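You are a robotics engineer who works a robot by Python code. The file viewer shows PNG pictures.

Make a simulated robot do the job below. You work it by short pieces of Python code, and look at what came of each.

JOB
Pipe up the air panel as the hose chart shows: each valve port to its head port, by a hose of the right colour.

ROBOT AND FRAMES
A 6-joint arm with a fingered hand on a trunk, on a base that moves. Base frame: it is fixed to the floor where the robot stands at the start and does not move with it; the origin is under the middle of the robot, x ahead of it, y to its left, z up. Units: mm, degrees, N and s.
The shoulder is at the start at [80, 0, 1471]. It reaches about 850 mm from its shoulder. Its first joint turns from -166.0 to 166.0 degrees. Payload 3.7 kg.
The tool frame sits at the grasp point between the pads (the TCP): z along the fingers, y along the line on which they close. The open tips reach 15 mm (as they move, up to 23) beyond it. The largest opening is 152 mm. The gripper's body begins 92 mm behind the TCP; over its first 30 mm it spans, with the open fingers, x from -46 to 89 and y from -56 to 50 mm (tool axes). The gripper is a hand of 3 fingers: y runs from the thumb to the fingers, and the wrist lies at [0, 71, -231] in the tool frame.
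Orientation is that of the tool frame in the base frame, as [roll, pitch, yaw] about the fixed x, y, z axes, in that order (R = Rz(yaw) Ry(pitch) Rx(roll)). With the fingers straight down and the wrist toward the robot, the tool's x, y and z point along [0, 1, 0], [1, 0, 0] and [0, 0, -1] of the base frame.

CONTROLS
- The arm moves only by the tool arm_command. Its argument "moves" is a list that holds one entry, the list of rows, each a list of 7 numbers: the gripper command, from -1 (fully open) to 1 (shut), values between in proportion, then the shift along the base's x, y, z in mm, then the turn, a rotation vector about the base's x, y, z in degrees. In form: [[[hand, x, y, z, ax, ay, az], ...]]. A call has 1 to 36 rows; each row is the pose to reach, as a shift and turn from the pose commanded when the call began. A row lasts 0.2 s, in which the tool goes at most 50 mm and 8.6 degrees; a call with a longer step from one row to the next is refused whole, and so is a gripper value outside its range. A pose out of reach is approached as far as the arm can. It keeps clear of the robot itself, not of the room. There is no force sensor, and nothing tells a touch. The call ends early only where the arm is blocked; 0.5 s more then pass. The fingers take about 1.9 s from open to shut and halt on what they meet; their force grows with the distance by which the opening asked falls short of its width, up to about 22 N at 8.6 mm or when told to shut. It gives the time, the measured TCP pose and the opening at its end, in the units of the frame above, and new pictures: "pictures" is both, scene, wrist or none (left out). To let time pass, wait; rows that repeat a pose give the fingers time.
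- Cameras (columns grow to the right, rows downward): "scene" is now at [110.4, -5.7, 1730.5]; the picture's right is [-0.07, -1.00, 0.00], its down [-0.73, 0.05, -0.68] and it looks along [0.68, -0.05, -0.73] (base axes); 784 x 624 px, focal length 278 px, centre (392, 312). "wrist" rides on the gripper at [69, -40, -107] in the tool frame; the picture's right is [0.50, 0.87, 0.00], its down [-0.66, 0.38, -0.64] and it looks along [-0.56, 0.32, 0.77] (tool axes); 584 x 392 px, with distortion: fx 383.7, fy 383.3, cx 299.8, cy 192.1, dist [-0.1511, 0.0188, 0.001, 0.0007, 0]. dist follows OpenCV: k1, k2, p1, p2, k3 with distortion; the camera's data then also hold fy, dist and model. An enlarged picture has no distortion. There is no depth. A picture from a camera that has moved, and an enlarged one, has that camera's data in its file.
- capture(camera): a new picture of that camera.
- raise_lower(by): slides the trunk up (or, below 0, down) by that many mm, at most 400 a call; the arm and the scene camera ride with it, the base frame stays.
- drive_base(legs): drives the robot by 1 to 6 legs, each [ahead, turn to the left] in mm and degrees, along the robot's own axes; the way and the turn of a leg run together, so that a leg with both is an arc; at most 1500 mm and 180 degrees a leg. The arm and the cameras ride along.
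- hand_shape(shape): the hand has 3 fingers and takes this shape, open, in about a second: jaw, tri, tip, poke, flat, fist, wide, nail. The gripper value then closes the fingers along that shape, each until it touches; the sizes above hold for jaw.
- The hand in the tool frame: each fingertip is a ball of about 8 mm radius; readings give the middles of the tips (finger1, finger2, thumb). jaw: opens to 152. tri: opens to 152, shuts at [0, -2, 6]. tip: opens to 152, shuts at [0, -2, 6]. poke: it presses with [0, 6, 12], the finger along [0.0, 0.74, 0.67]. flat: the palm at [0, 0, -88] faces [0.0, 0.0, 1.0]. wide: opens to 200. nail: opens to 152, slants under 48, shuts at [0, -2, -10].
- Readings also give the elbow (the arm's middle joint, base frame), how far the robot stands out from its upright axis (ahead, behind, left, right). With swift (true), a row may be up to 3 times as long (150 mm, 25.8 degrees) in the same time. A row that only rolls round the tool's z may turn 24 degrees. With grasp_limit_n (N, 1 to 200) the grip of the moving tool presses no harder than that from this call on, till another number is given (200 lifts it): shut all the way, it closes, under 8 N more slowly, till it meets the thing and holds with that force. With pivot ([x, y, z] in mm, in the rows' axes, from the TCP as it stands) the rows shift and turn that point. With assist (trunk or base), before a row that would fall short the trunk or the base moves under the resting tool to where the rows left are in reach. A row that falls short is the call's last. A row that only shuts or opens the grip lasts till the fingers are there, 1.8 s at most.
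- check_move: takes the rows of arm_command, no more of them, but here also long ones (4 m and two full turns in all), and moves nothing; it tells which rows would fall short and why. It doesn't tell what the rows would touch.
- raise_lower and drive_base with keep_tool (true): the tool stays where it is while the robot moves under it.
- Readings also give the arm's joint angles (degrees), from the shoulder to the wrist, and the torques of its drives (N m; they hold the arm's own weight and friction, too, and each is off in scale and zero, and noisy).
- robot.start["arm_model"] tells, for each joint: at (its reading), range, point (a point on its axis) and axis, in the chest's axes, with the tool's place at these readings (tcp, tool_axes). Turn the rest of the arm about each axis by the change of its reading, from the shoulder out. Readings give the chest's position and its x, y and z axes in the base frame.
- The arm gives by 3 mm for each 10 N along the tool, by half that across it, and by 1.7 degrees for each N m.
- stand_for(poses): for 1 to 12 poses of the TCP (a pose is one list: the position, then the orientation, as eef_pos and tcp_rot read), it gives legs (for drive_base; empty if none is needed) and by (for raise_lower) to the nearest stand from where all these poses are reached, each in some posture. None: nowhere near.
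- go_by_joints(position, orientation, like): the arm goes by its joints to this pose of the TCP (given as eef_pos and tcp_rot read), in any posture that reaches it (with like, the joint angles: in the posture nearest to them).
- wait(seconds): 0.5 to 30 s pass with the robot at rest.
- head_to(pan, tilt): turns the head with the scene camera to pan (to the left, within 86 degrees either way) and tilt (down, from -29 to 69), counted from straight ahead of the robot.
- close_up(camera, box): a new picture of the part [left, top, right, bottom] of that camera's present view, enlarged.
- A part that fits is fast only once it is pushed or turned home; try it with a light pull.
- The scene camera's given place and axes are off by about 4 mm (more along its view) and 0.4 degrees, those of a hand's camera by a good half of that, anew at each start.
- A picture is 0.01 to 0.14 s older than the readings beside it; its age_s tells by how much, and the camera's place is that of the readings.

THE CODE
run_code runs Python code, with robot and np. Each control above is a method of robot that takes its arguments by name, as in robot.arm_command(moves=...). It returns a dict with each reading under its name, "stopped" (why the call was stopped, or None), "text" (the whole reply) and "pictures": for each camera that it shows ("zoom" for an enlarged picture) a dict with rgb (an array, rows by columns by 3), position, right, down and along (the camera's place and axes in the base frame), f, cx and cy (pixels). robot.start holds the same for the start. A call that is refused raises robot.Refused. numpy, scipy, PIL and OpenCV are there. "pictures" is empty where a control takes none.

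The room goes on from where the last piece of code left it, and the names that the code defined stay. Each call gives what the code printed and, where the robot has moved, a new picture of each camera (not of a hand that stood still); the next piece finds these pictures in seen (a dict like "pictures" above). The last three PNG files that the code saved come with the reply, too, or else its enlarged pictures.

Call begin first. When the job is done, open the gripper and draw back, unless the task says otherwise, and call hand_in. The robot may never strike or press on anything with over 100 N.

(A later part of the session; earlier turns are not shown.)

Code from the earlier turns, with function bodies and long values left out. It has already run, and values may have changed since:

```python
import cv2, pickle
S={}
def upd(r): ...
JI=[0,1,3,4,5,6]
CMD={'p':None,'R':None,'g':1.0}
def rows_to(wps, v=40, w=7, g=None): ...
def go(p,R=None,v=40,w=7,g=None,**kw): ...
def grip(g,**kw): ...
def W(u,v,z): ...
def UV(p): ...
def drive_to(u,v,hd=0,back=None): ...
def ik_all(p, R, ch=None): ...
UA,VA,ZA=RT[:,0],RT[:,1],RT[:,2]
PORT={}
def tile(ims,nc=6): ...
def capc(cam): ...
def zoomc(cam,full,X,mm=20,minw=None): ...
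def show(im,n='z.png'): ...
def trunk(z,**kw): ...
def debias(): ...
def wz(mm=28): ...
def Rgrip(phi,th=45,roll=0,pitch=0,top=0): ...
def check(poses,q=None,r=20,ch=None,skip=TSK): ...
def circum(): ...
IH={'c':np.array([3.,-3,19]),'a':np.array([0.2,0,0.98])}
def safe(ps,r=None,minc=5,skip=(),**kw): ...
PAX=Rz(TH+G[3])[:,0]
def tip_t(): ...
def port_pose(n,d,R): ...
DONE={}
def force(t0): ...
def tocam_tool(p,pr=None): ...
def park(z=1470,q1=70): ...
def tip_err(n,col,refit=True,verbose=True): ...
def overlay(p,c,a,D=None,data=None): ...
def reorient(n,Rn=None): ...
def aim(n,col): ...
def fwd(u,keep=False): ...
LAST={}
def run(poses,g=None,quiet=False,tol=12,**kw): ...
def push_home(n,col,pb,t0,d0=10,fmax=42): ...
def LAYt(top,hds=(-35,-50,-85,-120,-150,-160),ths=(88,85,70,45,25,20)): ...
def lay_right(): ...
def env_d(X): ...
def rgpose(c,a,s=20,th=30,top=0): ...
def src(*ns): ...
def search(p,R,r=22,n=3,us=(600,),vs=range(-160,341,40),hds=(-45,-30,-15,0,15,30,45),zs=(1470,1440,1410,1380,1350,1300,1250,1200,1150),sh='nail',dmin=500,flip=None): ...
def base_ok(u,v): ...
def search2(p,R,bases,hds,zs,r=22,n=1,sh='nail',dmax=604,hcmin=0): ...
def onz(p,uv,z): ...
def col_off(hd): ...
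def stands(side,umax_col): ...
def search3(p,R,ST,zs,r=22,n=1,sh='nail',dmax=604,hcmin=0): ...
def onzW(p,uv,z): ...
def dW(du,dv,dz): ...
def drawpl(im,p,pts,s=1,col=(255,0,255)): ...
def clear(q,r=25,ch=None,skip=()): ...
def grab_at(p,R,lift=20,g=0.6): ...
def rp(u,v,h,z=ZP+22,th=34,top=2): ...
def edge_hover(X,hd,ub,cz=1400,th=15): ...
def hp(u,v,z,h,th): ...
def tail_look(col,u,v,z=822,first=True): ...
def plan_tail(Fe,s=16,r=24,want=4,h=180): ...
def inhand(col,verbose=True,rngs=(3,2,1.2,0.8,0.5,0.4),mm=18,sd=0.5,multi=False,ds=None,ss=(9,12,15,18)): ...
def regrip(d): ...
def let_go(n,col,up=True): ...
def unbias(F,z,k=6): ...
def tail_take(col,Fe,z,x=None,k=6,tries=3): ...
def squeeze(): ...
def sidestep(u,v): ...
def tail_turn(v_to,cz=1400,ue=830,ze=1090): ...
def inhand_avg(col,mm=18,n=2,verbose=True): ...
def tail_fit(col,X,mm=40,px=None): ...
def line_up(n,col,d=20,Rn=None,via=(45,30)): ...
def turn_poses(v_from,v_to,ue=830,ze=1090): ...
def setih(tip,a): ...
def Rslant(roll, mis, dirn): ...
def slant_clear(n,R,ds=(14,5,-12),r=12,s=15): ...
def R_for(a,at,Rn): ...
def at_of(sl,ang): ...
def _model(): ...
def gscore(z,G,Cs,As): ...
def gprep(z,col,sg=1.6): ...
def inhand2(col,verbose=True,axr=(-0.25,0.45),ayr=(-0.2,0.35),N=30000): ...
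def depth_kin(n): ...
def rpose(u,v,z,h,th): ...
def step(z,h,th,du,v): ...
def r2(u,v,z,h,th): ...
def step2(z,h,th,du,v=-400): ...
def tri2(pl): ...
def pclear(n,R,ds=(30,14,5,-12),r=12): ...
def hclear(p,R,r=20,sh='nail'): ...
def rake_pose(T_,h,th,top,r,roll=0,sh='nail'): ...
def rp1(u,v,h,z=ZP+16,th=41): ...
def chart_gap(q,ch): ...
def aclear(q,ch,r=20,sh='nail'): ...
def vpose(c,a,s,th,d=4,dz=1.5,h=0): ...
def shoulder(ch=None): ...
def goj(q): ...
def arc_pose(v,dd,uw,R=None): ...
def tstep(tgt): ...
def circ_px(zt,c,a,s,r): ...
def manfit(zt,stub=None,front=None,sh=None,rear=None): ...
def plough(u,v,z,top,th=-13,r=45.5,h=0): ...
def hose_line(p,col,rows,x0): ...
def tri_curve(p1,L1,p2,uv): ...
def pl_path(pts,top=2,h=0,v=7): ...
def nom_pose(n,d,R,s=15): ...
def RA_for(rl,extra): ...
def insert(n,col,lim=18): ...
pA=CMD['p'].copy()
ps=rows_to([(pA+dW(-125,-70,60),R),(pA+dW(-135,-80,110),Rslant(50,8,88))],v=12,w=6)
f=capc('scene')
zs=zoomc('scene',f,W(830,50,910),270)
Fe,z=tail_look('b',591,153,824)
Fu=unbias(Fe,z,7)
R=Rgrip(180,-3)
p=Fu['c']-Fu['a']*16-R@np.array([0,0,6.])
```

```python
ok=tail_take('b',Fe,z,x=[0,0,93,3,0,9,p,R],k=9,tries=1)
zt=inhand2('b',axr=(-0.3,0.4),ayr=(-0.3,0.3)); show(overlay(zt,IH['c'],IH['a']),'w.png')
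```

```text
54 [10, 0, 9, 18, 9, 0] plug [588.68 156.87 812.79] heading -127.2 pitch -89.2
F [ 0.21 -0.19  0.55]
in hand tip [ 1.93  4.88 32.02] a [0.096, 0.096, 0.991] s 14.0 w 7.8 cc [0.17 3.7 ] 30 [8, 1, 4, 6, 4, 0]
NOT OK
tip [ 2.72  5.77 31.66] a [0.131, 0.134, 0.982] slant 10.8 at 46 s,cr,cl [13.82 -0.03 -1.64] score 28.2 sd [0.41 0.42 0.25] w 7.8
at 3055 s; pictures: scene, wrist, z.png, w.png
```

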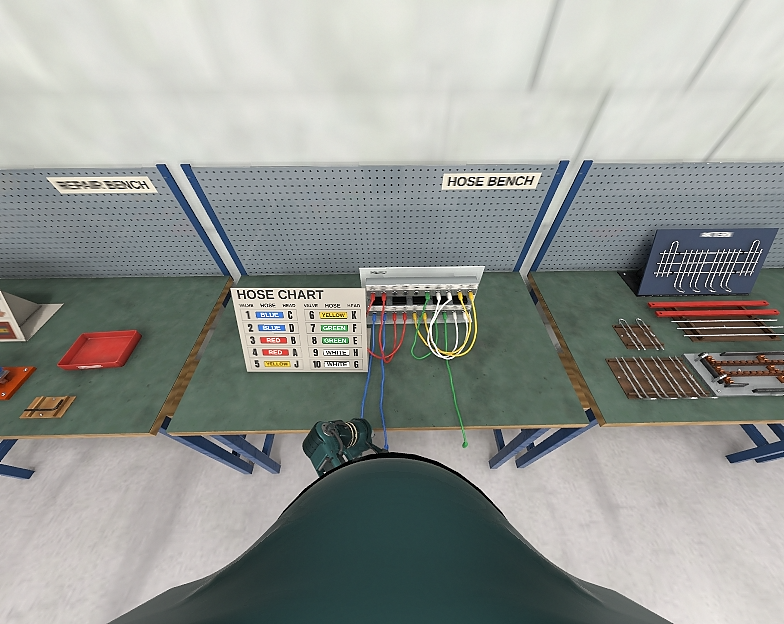

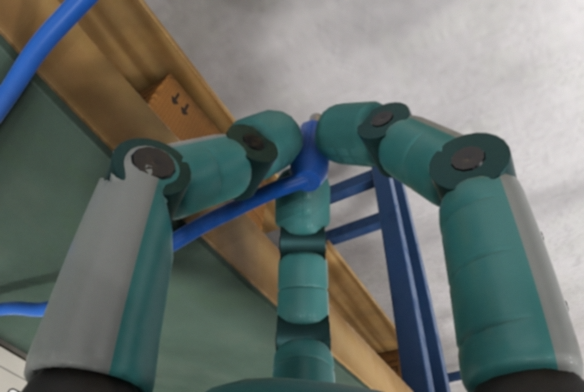

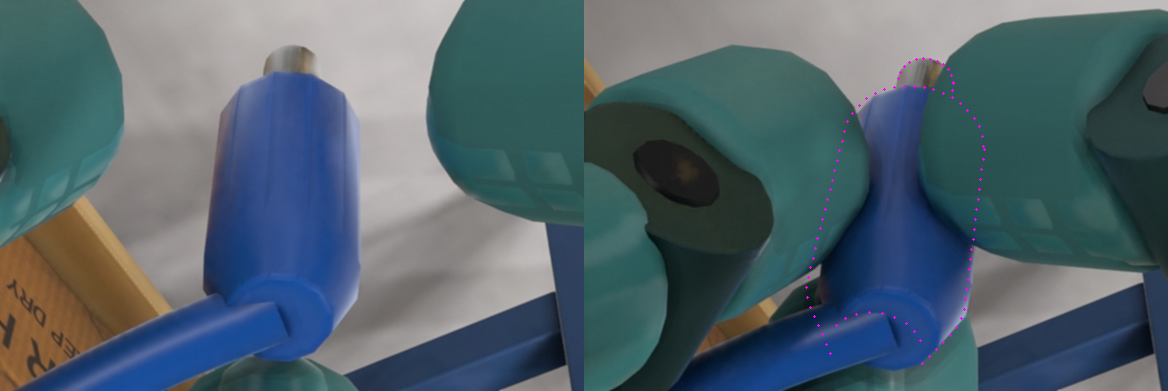

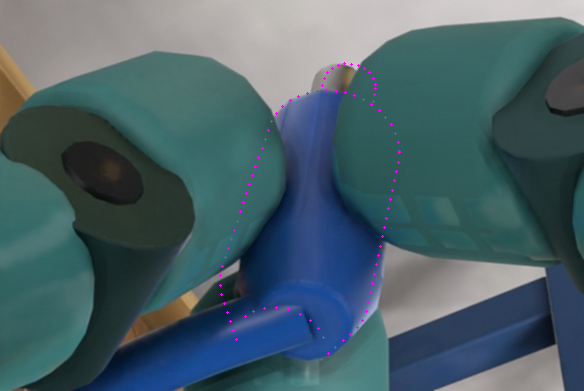

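```python
im=regrip([-0.6,1.8,0.5]); zt=inhand2('b',axr=(-0.3,0.4),ayr=(-0.3,0.3)); show(tile([im,overlay(zt,IH['c'],IH['a'])],2))
```

```text
[[12.8, 8.1, 5.8], [-10.6, 6.6, 6.3], [0.0, -10.9, 6.2]] 10.1 (array([1.45, 1.94]), np.float64(12.918054095811456), np.float64(6.1000000000000005))
tip [ 3.37  4.63 30.34] a [0.103, 0.156, 0.982] slant 10.8 at 57 s,cr,cl [12.68  0.03 -1.3 ] score 28.5 sd [0.16 0.28 0.31] w 10.1
at 3061 s; pictures: scene, wrist, z.png
```

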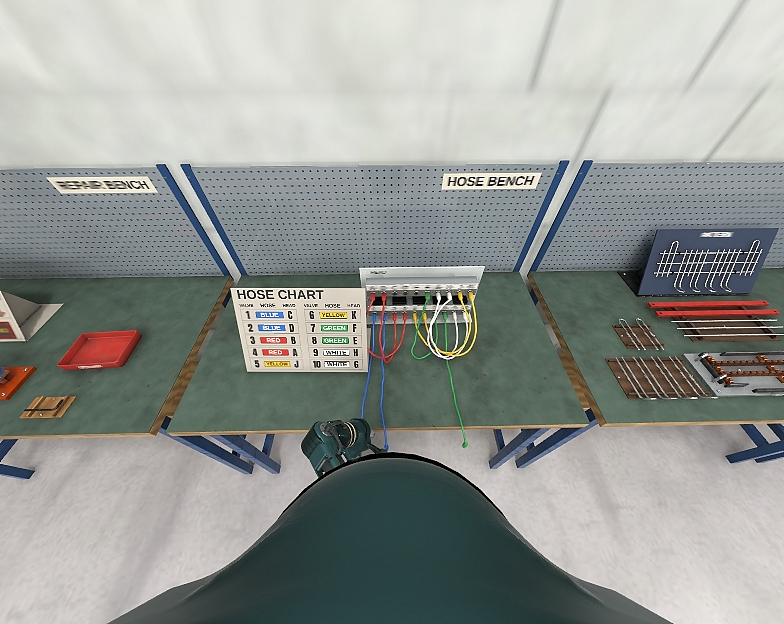

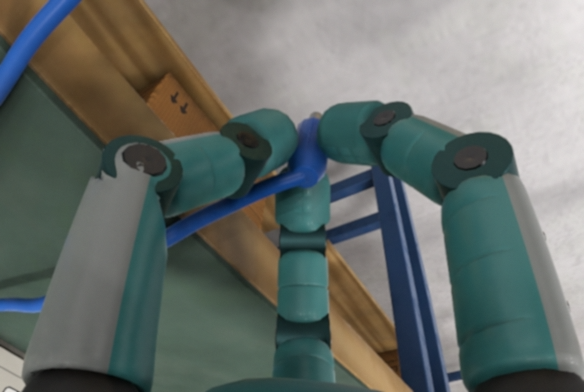

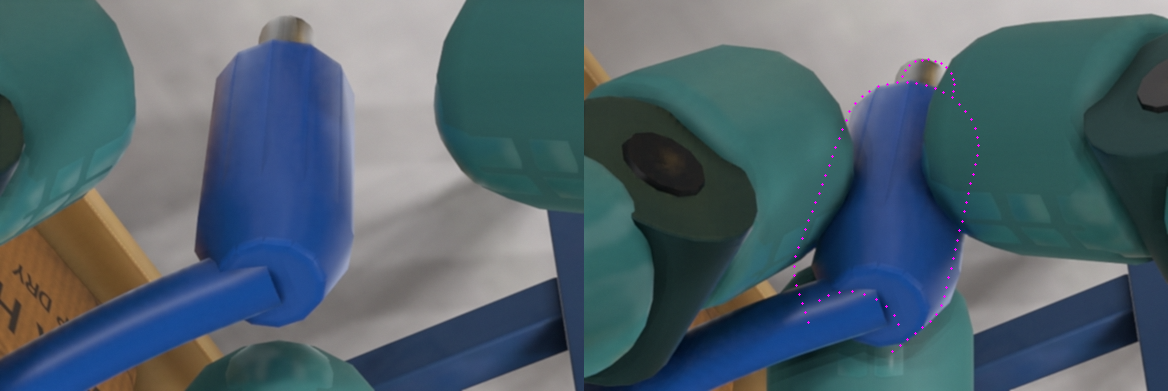

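```python
c_,a_=manfit(zt,stub=(311,367,59),front=84,sh=(231,379),rear=(252,343,264)); im=overlay(zt,c_,a_)
squeeze(); zt=inhand2('b',axr=(-0.3,0.4),ayr=(-0.3,0.3)); print(circum()); show(tile([im,overlay(zt,IH['c'],IH['a'])],2))
```

```text
res [ 2.1 -2.1  3.6 -5.5 -1.1  1.8 -1.5  0.5  2.3 -2.  -1. ] tip [ 1.35  5.32 33.25] a [0.02 0.13 0.99] s 15.38573776016341
[[12.2, 7.3, 5.2], [-10.6, 4.7, 5.2], [0.5, -9.5, 5.0]] 10.8
tip [ 2.34  3.08 30.43] a [0.065, 0.059, 0.996] slant 5.0 at 42 s,cr,cl [13.4   0.   -1.04] score 29.0 sd [0.2  0.15 0.33] w 10.8
(array([1.2 , 2.49]), np.float64(12.006579472977464), np.float64(5.133333333333334))
at 3064 s; pictures: scene, wrist, z.png
```

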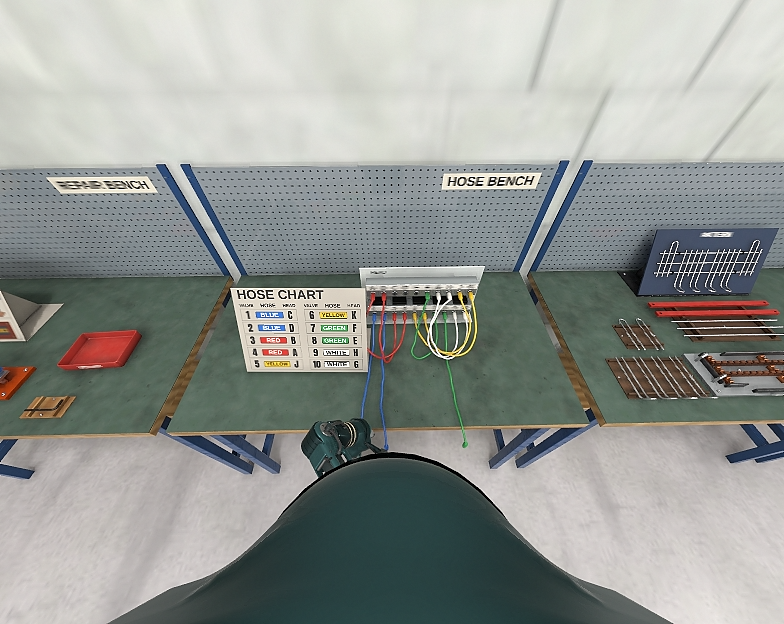

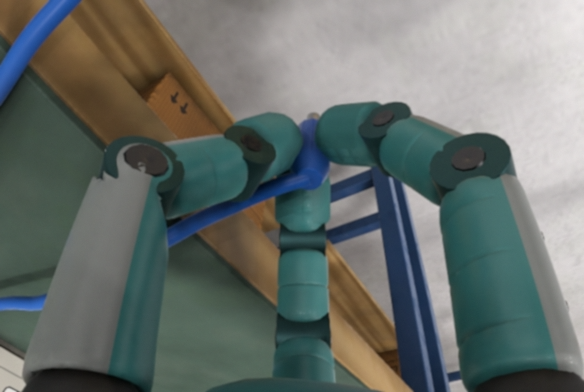

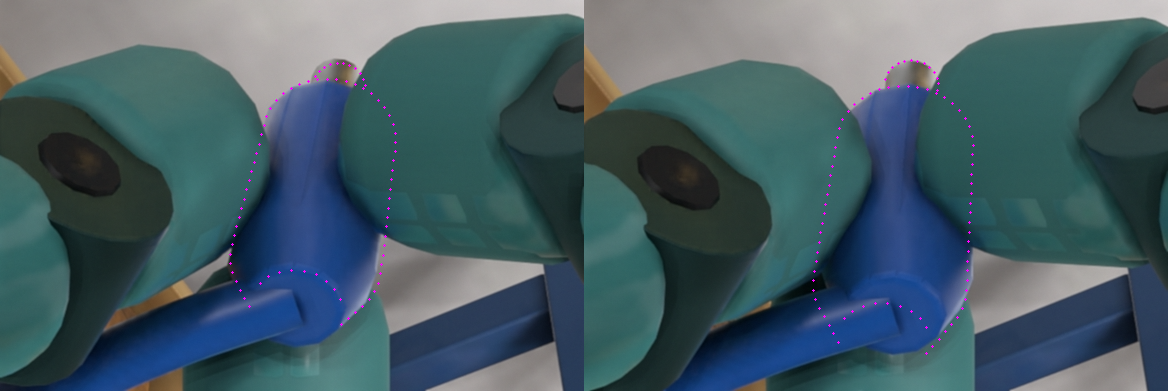

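```python
R=CMD['R']; pA=CMD['p'].copy()
safe(rows_to([(pA+dW(2,0,45),R),(pA+dW(24,-25,90),R)],v=10),r=14,quiet=True)
fwd(268)
TP=turn_poses(100,20,810,1100); ps=rows_to(TP,v=15,w=5); print(check(ps,r=14)); safe(ps,r=14,quiet=True); print(S['grip_width'])
trunk(1390,keep_tool=True)
zt=inhand2('b'); show(overlay(zt,IH['c'],IH['a']))
print([(rl,pclear('C',RA_for(rl,0),ds=(45,25,4,-12))[:2]) for rl in(0,10,20)])
```

```text
base uv [266.94  58.96] hd -1.2 stop None chest z 1476.2 out [409.0, 268.0, 304.0, 304.0]
{'q': [23, -8, 106, 65, -65, -5], 'margin': 13.3, 'err': 0.0, 'clear': (111.3, 'j2', 'table'), 'jump': 4.0}
10.6
tip [ 1.86  2.71 31.42] a [0.039, 0.013, 0.999] slant 2.4 at 18 s,cr,cl [14.65 -0.06 -0.95] score 30.0 sd [0.26 0.39 0.33] w 10.6
[(0, (19.1, 'cam')), (10, (26.3, 'j3')), (20, (26.3, 'j3'))]
at 3080 s; pictures: scene, wrist, z.png
```

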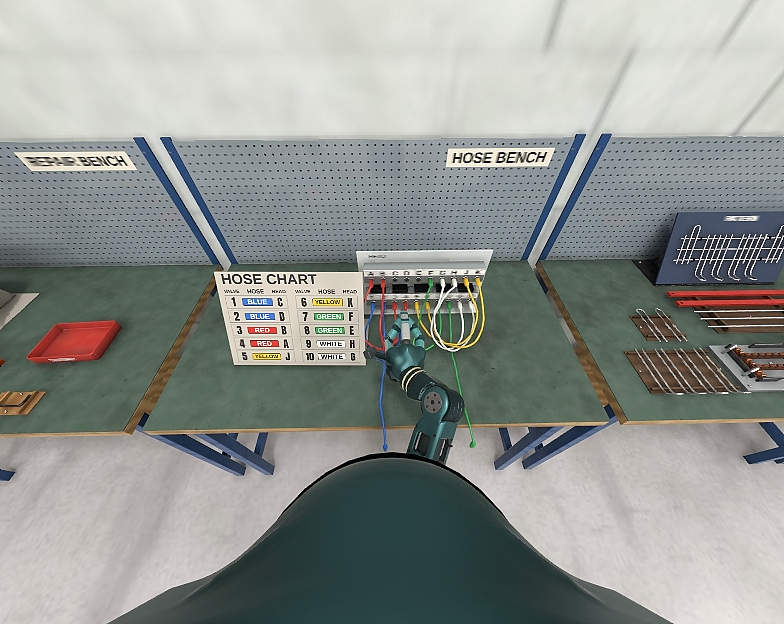

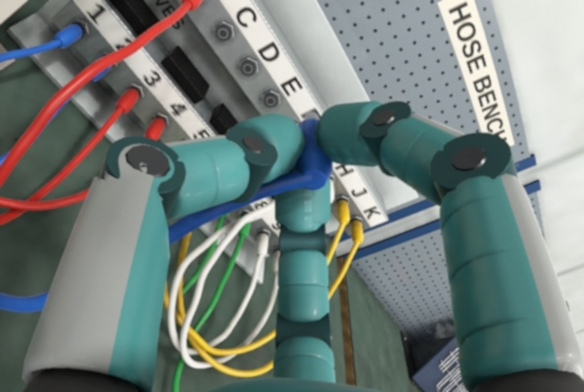

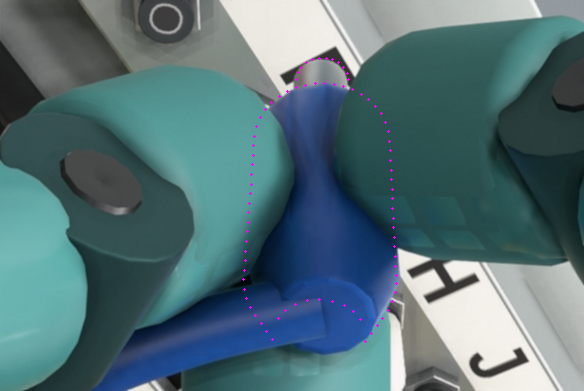

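```python
c_,a_=manfit(zt,stub=(295,348,58),front=86,sh=(252,399),rear=(280,376,276))
tp_=0.5*(c_+12*a_)+0.5*tip_t(); aa=0.5*(a_+IH['a']); setih(tp_,aa[:2]/aa[2]); print(tp_,aa)
Ri=RA_for(8,0)
safe(rows_to([(W(840,15,1095),Ri)],v=12,w=6),r=14,quiet=True)
fwd(345)
ps=rows_to([(port_pose('C',30,Ri)+dW(0,-10,45),Ri),(port_pose('C',20,Ri),Ri)],v=10); print(check(ps,r=12)); safe(ps,r=12,minc=5,quiet=True); debias()
z=wz(19); zt=tocam_tool(z); e,_,ks=tip_err('C','b',refit=False)
show(overlay(zt,IH['c'],IH['a']))
```

```text
res [ 0.5 -0.7  3.3 -5.  -1.5  2.5 -0.1 -1.1  2.  -2.1 -1. ] tip [ 0.34  3.58 33.69] a [-0.01  0.02  1.  ] s 16.896080870814895
[ 1.1   3.15 32.56] [0.02 0.02 1.  ]
base uv [347.52  59.21] hd -1.4 stop None chest z 1391.0 out [588.0, 268.0, 304.0, 304.0]
{'q': [13, 6, 93, 66, -58, 4], 'margin': 33.7, 'err': 0.0, 'clear': (39.7, 'prox', 'chart'), 'jump': 2.2}
rings ['C', 'E'] tip - port [-18.74  -0.52  -1.23] heading 0.2 pitch -0.2
at 3086 s; pictures: scene, wrist, z.png
```

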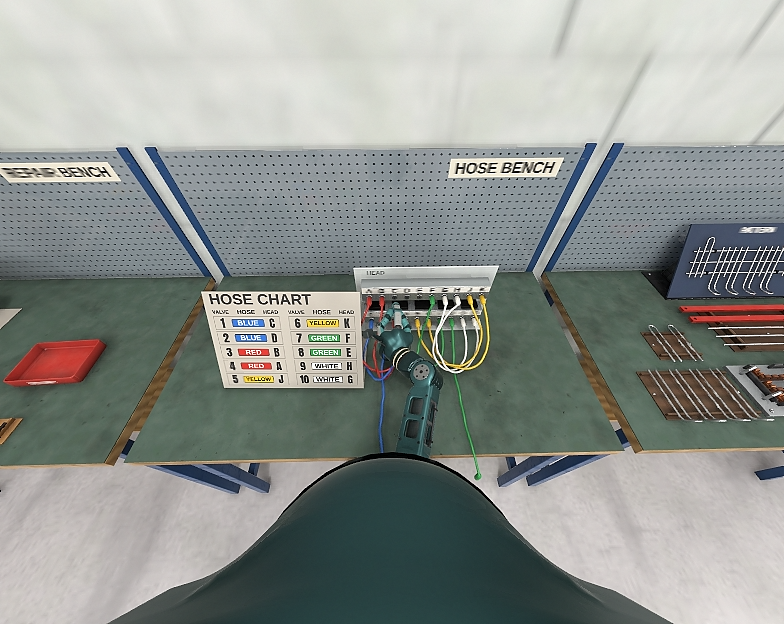

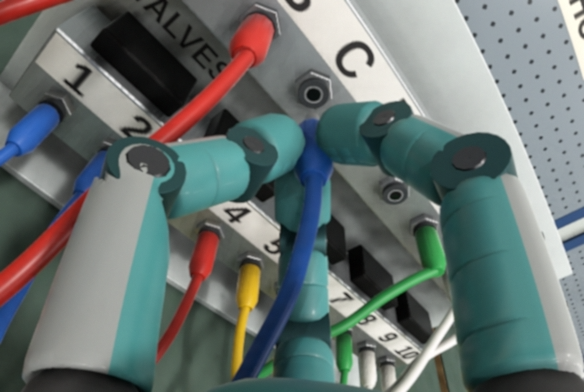

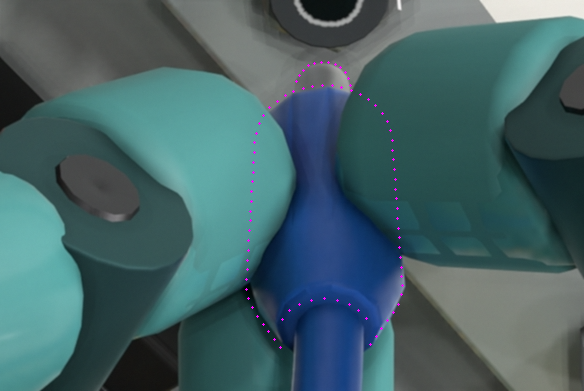

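```python
ok=insert('C','b',lim=None)
```

```text
rings ['C', 'E'] tip - port [-10.43   0.08   1.1 ] heading 0.2 pitch 0.3
rings ['C', 'E'] tip - port [-10.19   0.1    0.21] heading 0.1 pitch 0.1
0 [-0.93 -0.63  0.18] [-1.5   1.   -0.35] ['D', 'E']
3 [-2.78 -0.96  0.44] [ 1.95  0.49 -0.06] ['D', 'E']
6 [-4.22  0.25  0.25] [ 2.86  0.4  -0.2 ] ['D', 'E']
9 [-7.71 -0.81  0.48] [ 3.96  0.72 -0.14] ['D', 'E']
push [(12, -9, None), (15, -13, 7.9), (18, -16, 9.0), (21, -15, 12.5), (24, -20, 13.1)]
pull F [14.23 -0.87  0.18] tip [10.66  0.75  0.42]
SEATED
at 3097 s; pictures: scene, wrist, z.png
```

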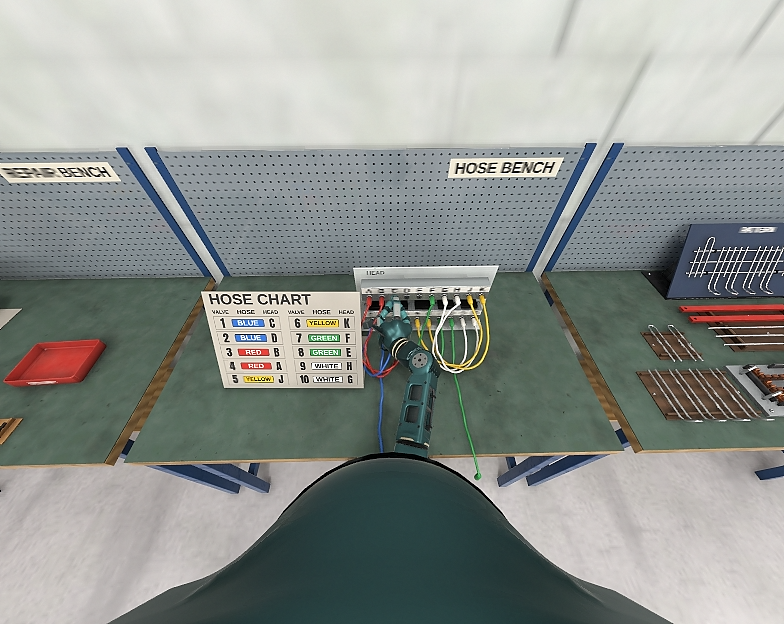

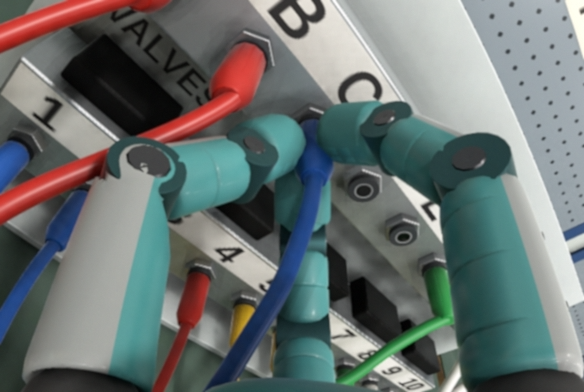

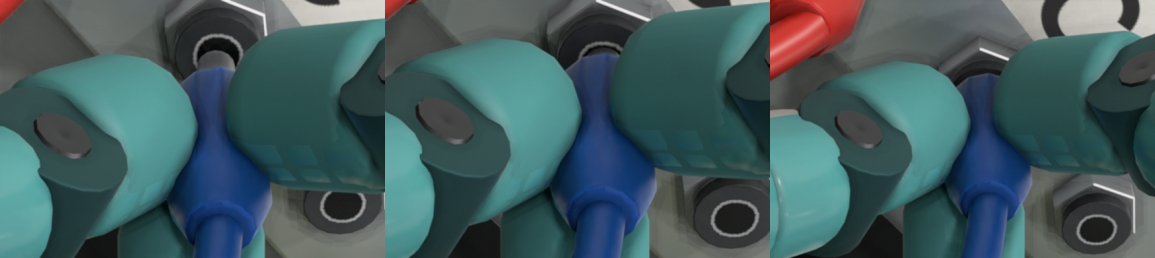

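```python
im=let_go('C','b'); show(im,'w.png')
park(1478,60); fwd(250)
f=capc('scene'); zs=zoomc('scene',f,W(830,50,910),270); show(zs['rgb'],'s.png')
```

```text
base uv [246.4   63.42] hd -1.6 stop None chest z 1477.0 out [372.0, 268.0, 304.0, 465.0]
at 3113 s; pictures: scene, wrist, w.png, s.png
```

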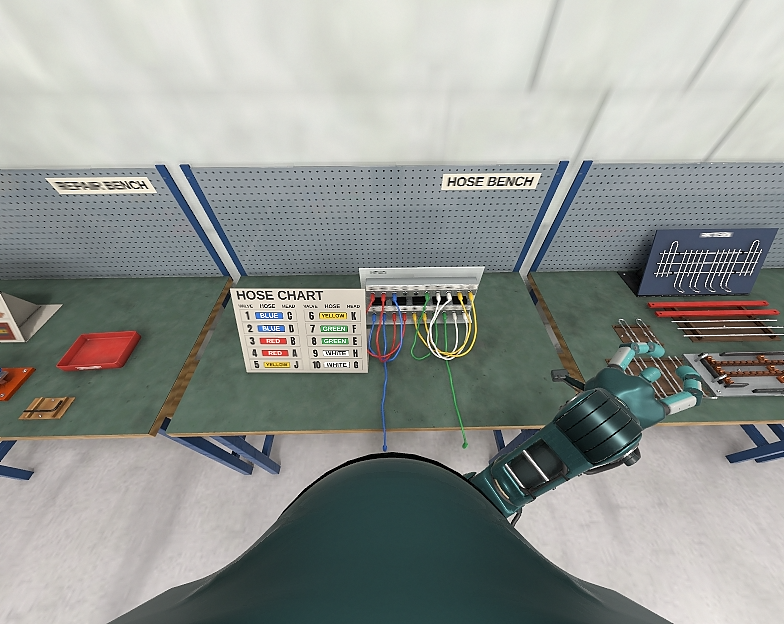

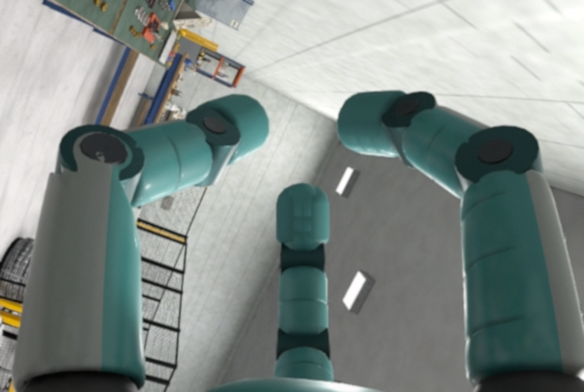

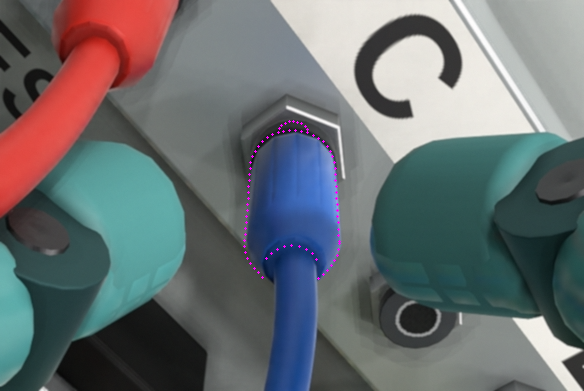

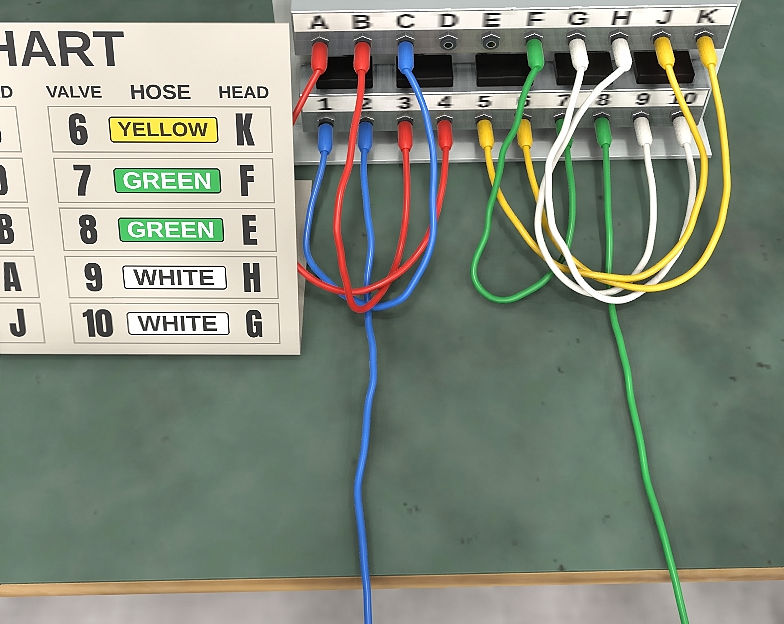

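```python
print(onzW(zs,(366,600),862))
Fe,z=tail_look('b',587,77,824)
Fu=unbias(Fe,z,7); R=Rgrip(180,-3); p=Fu['c']-Fu['a']*16-R@np.array([0,0,6.])
print([(np.round(q[JI]).astype(int).tolist(),clear(q,24)) for q in ik_all(p,R) if q[5]<0 and abs(q[0])<100])
ok=tail_take('b',Fe,z,x=[0,0,93,3,0,9,p,R],k=8,tries=1)
zt=inhand2('b',axr=(-0.3,0.4),ayr=(-0.3,0.3)); show(overlay(zt,IH['c'],IH['a']),'w.png')
```

```text
[612.42  76.8  862.  ]
62 [8, 2, 14, 26, 11, 0] plug [585.59  79.94 811.09] heading -87.8 pitch -89.2
[([-22, -11, 94, -42, -76, -90], (16.9, 'mid', 'table'))]
59 [10, 0, 10, 18, 13, 0] plug [586.45  79.38 813.32] heading -129.1 pitch -89.3
F [ 0.18 -0.79 -0.05]
in hand tip [-7.42 -1.48 33.91] a [-0.187, 0.008, 0.982] s 16.2 w 10.0 cc [-1.44 -0.75] 24 [3, 0, 3, 1, 8, 0]
NOT OK
tip [-7.   -0.13 33.64] a [-0.181, 0.039, 0.983] slant 10.7 at 168 s,cr,cl [15.93 -0.21 -0.67] score 30.0 sd [0.17 0.15 0.32] w 10.0
at 3129 s; pictures: scene, wrist, z.png, w.png
```

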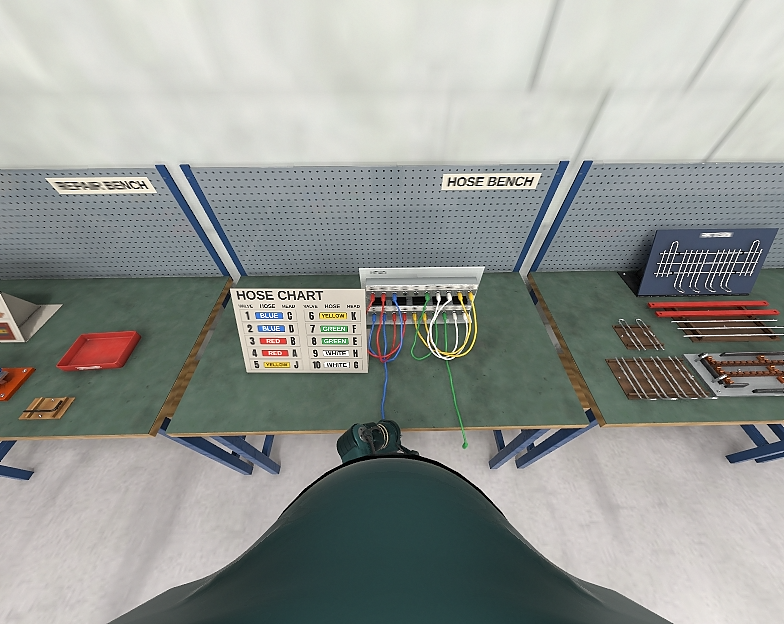

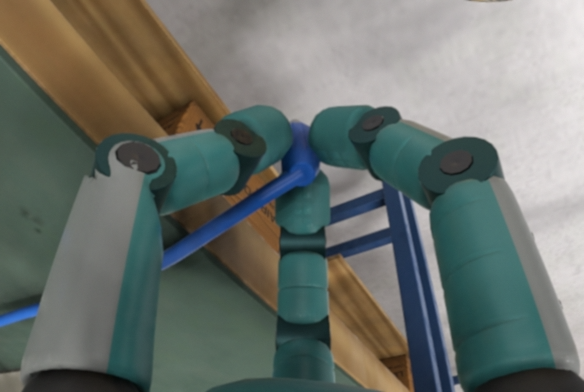

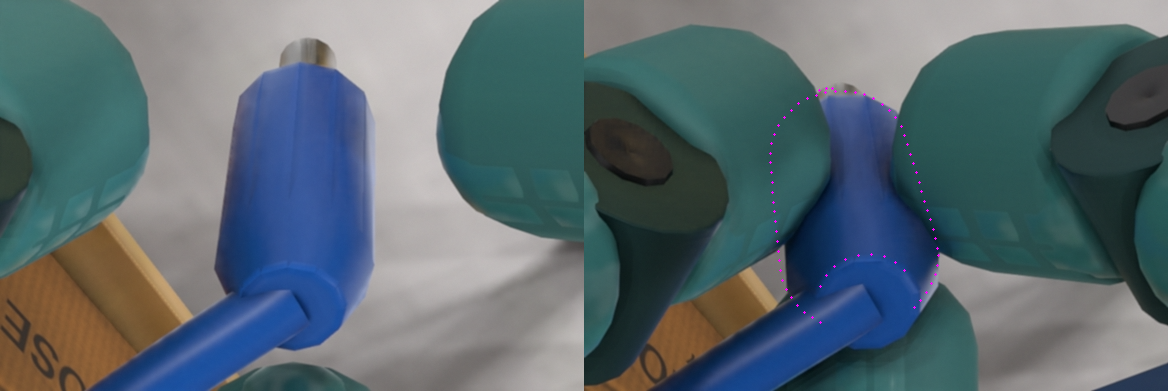

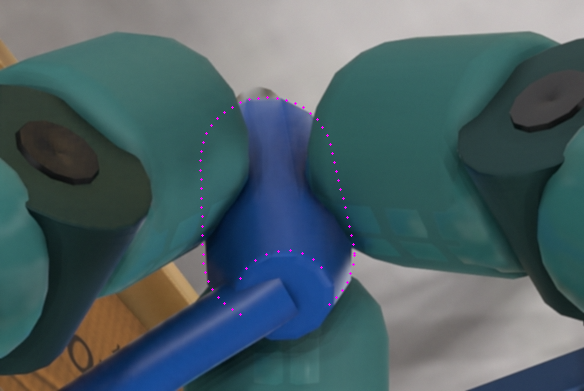

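```python
im=regrip([2.4,-0.2,0.3]); squeeze(); zt=inhand2('b',axr=(-0.3,0.4),ayr=(-0.3,0.3)); show(tile([im,overlay(zt,IH['c'],IH['a'])],2))
```

```text
[[11.0, 7.6, 5.5], [-11.0, 5.4, 5.6], [0.1, -13.2, 5.7]] 9.9 (array([ 0.67, -0.25]), np.float64(12.967679093988933), np.float64(5.6000000000000005))
[[11.0, 5.7, 6.4], [-10.0, 6.2, 4.4], [0.1, -10.9, 5.0]] 9.7
tip [ 0.82 -0.15 29.22] a [0.05, 0.017, 0.999] slant 3.0 at 18 s,cr,cl [11.99  0.03 -1.54] score 30.8 sd [0.27 0.21 0.53] w 9.7
at 3138 s; pictures: scene, wrist, z.png
```

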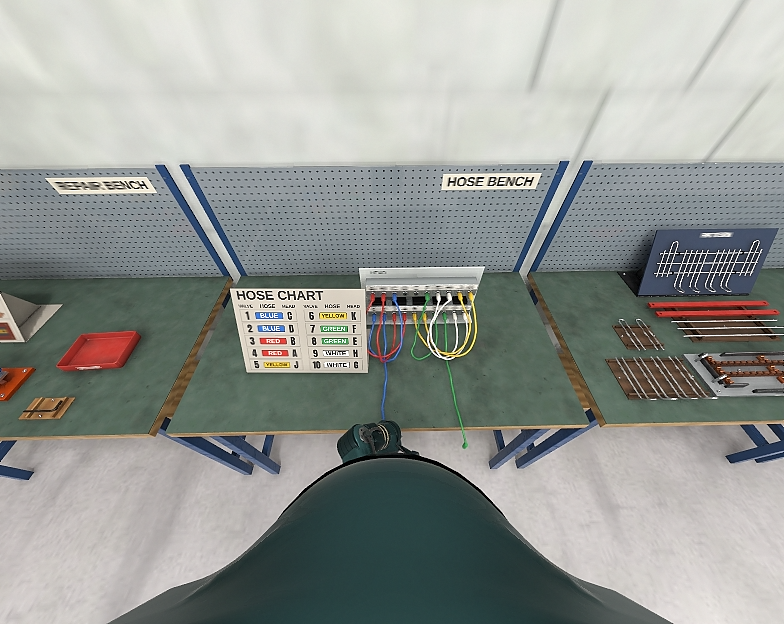

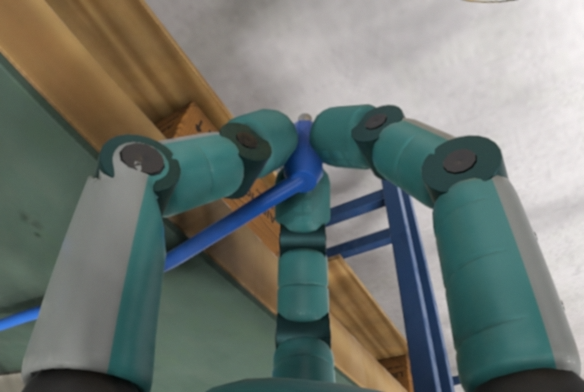

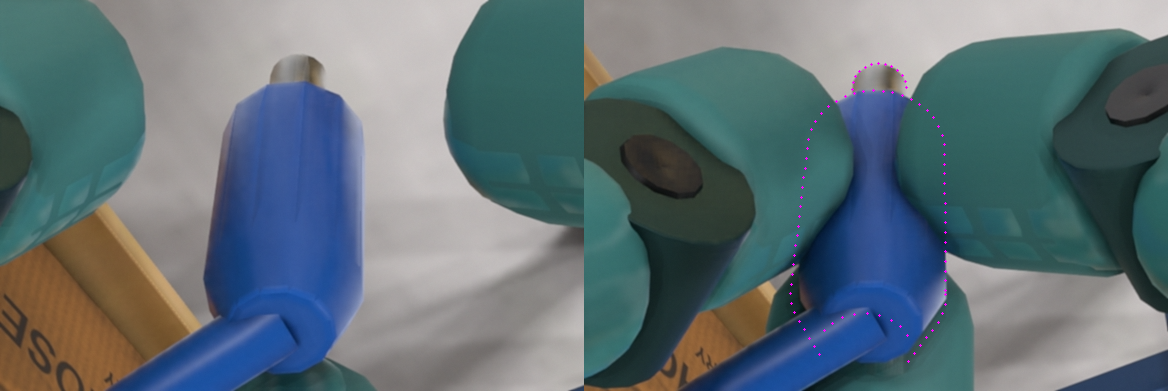

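```python
R=CMD['R']; pA=CMD['p'].copy()
safe(rows_to([(pA+dW(2,0,45),R),(pA+dW(24,-10,90),R)],v=10),r=14,quiet=True)
fwd(268)
TP=turn_poses(60,5,815,1090); ps=rows_to(TP,v=15,w=5); print(check(ps,r=14)); safe(ps,r=14,quiet=True); print(S['grip_width'])
trunk(1390,keep_tool=True)
zt=inhand2('b'); Ri=RA_for(0,0)
safe(rows_to([(W(840,-2,1085),Ri)],v=12,w=6),r=14,quiet=True)
fwd(345)
ps=rows_to([(port_pose('D',30,Ri)+dW(0,-6,40),Ri),(port_pose('D',22,Ri),Ri)],v=10); print(check(ps,r=12)); safe(ps,r=12,minc=5,quiet=True); debias()
zt=inhand2('b'); e,_,ks=tip_err('D','b',refit=False)
show(overlay(zt,IH['c'],IH['a']))
```

```text
base uv [273.    58.64] hd -1.8 stop None chest z 1476.8 out [405.0, 268.0, 304.0, 304.0]
{'q': [25, -7, 103, 67, -66, -9], 'margin': 16.5, 'err': 0.0, 'clear': (113.4, 'j2', 'table'), 'jump': 3.9}
9.8
tip [ 0.51 -0.31 29.92] a [0.022, -0.023, 0.999] slant 1.8 at -46 s,cr,cl [12.67 -0.09 -0.67] score 31.1 sd [0.19 0.08 0.28] w 9.8
base uv [341.67  61.18] hd -1.3 stop None chest z 1392.1 out [587.0, 268.0, 304.0, 304.0]
{'q': [17, 8, 92, 61, -60, 1], 'margin': 34.3, 'err': 0.0, 'clear': (44.7, 'tip', 'topman'), 'jump': 2.1}
tip [ 0.05 -0.43 30.23] a [-0.0, -0.035, 0.999] slant 2.0 at -90 s,cr,cl [12.98 -0.1  -0.47] score 28.5 sd [0.47 0.17 0.37] w 9.8
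rings ['D'] tip - port [-19.49  -0.11  -0.26] heading -0.1 pitch -1.5
at 3159 s; pictures: scene, wrist, z.png
```

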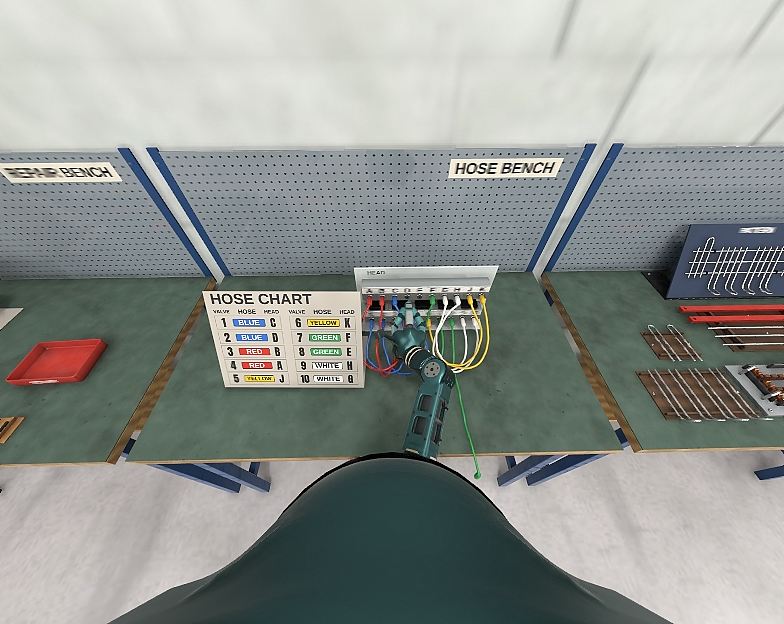

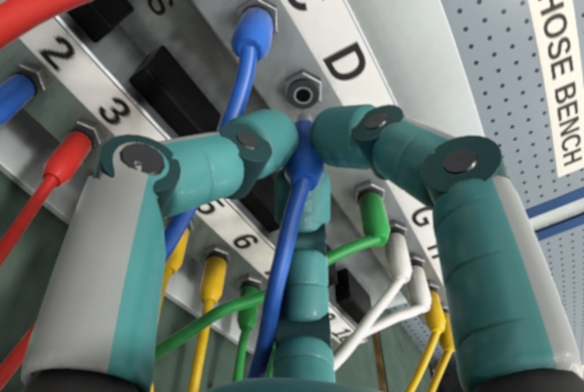

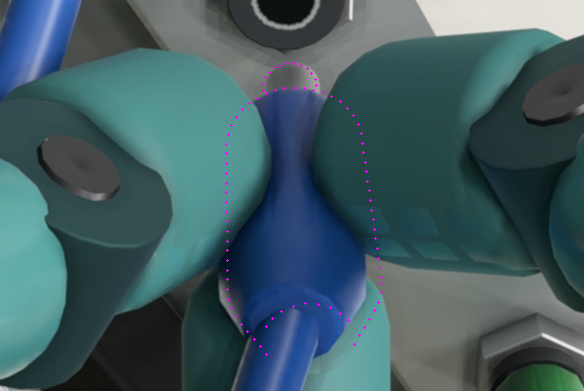

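```python
c_,a_=manfit(zt,stub=(266,320,62),front=89,sh=(219,367),rear=(245,344,286))
tp_=0.6*(c_+12*a_)+0.4*tip_t(); aa=0.7*a_+0.3*IH['a']; setih(tp_,aa[:2]/aa[2]); print(tp_,aa)
reorient('D'); ok=insert('D','b',lim=None)
```

```text
res [ 0.8 -0.9  2.4 -3.7 -1.8  2.9  0.5 -1.6  1.5 -1.9 -2. ] tip [-0.75  0.51 31.95] a [-0.01  0.01  1.  ] s 14.686839097338183
[-0.43  0.13 31.26] [-0. -0.  1.]
rings ['D'] tip - port [-12.29   1.23  -0.55] heading -0.2 pitch -0.1
rings ['D'] tip - port [-12.03   0.1    0.12] heading -0.2 pitch -0.1
0 [ 2.77  0.5  -1.27] [-0.37  1.04  0.13] ['E']
3 [-2.53 -1.01  0.54] [ 1.72  0.75 -0.53] ['E']
6 [-6.89  0.18  0.28] [ 2.85  0.71 -0.17] ['E']
9 [-7.09 -1.16 -0.33] [ 6.66  0.07 -0.47] ['E']
push [(12, -14, None), (15, -15, 8.4), (18, -14, 12.2), (21, -17, 12.5)]
pull F [10.22 -0.76 -1.77] tip [10.99  0.68  0.19]
SEATED
at 3171 s; pictures: scene, wrist, z.png
```

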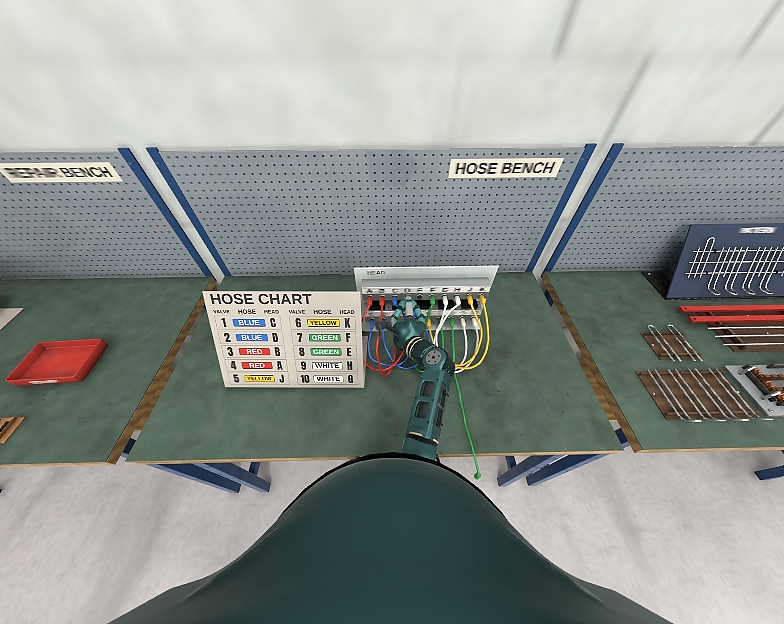

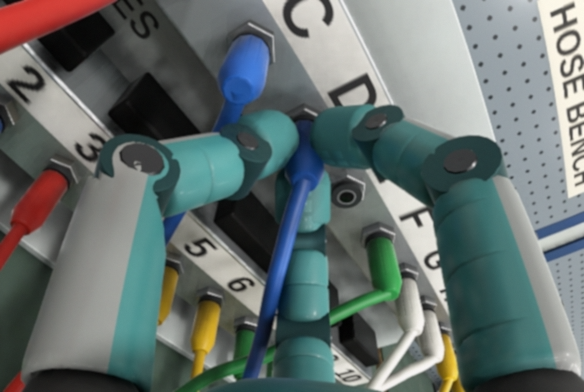

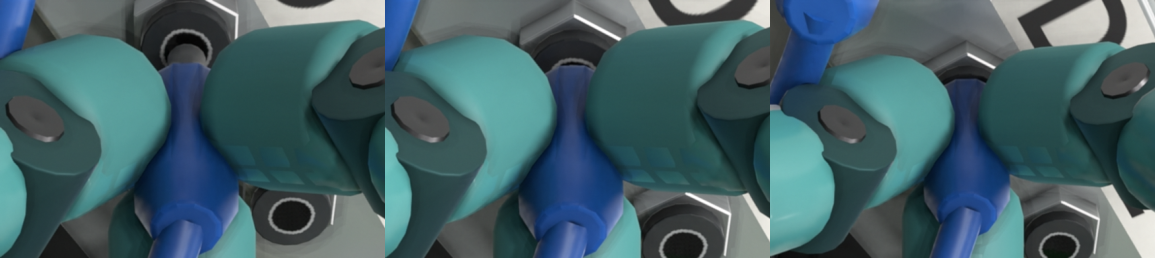

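```python
im=let_go('D','b'); show(im,'w.png')
park(1478,60); drive_to(250,-70,0)
f=capc('scene'); zs=zoomc('scene',f,W(830,-60,910),290); show(zs['rgb'],'s.png')
```

```text
[[0, 56.379949090683056], [-159.9664981248918, 0], [0, -55.079949090683044]]
base uv [247.36 -70.91] hd -3.2 stop None chest z 1477.5 out [373.0, 268.0, 304.0, 465.0]
at 3191 s; pictures: scene, wrist, w.png, s.png
```

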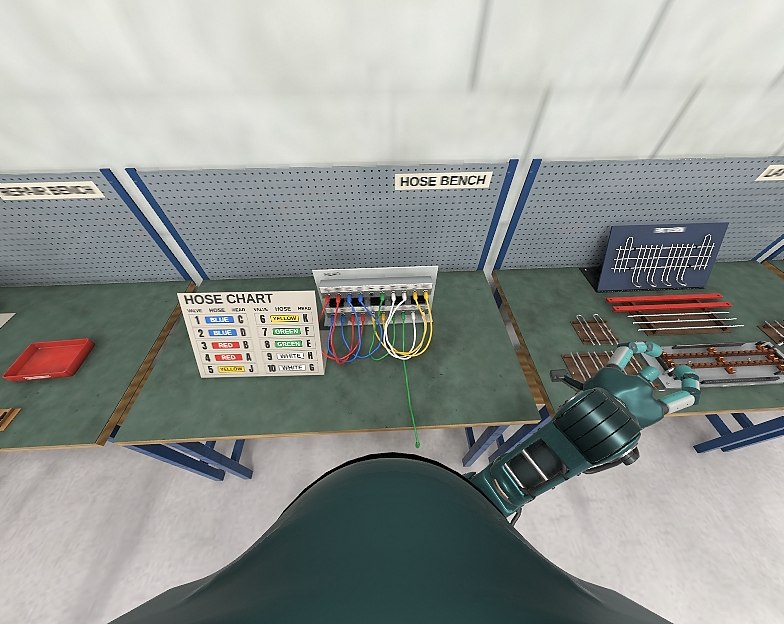

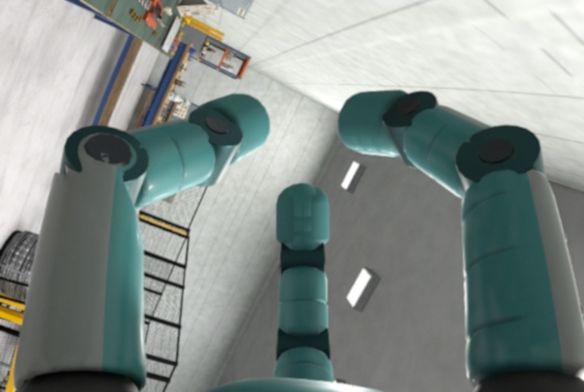

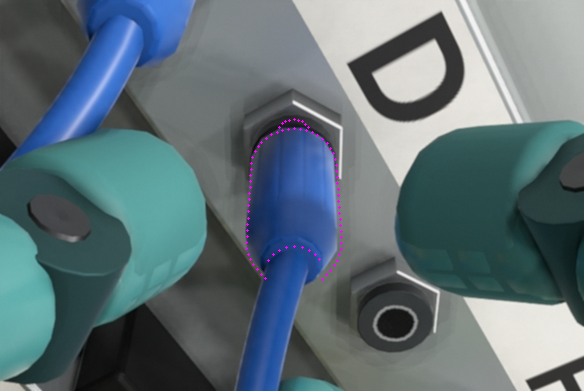

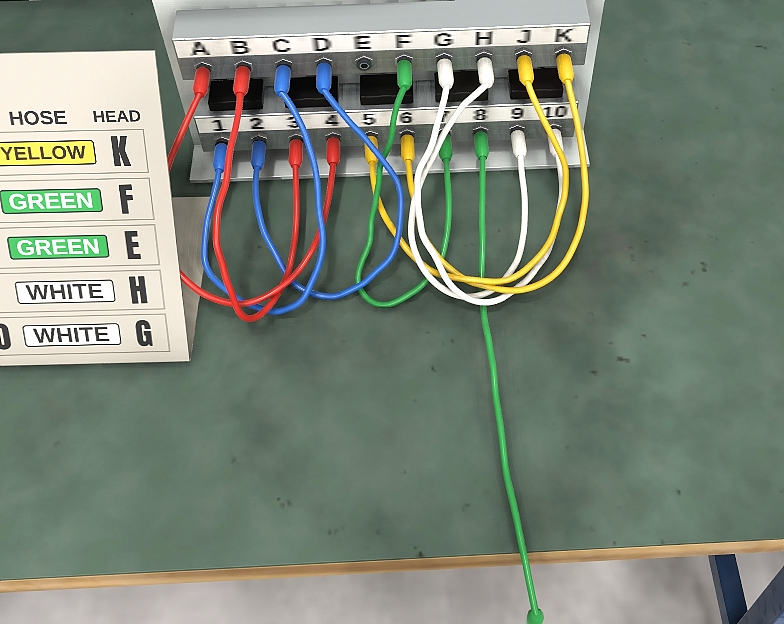

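```python
print(onzW(zs,(530,590),862))
Fe,z=tail_look('g',586,-162,824)
Fu=unbias(Fe,z,7); R=Rgrip(180,-3); p=Fu['c']-Fu['a']*16-R@np.array([0,0,6.])
print([(np.round(q[JI]).astype(int).tolist(),clear(q,24)) for q in ik_all(p,R) if q[5]<0 and abs(q[0])<100])
ok=tail_take('g',Fe,z,x=[0,0,93,3,0,9,p,R],k=9,tries=1)
zt=inhand2('g',axr=(-0.3,0.4),ayr=(-0.3,0.3)); show(overlay(zt,IH['c'],IH['a']),'w.png')
```

```text
[ 599.71 -162.29  862.  ]
62 [10, 0, 12, 24, 13, 0] plug [ 588.   -161.15  812.53] heading -94.4 pitch -88.9
[([5, -13, 95, -36, -58, -114], (15.0, 'mid', 'table'))]
52 [3, 0, 9, 20, 12, 0] plug [ 588.11 -163.38  813.55] heading 13.1 pitch -89.0
F [ 0.59 -0.49 -0.37]
in hand tip [-3.   -1.5  33.27] a [-0.115, 0.008, 0.993] s 15.2 w 10.4 cc [ 0.87 -0.52] 27 [6, 0, 4, 1, 7, 0]
NOT OK
tip [-2.67 -0.05 32.08] a [-0.122, 0.044, 0.992] slant 7.4 at 160 s,cr,cl [14.    0.01 -0.77] score 29.1 sd [0.18 0.15 0.39] w 10.4
at 3207 s; pictures: scene, wrist, z.png, w.png
```

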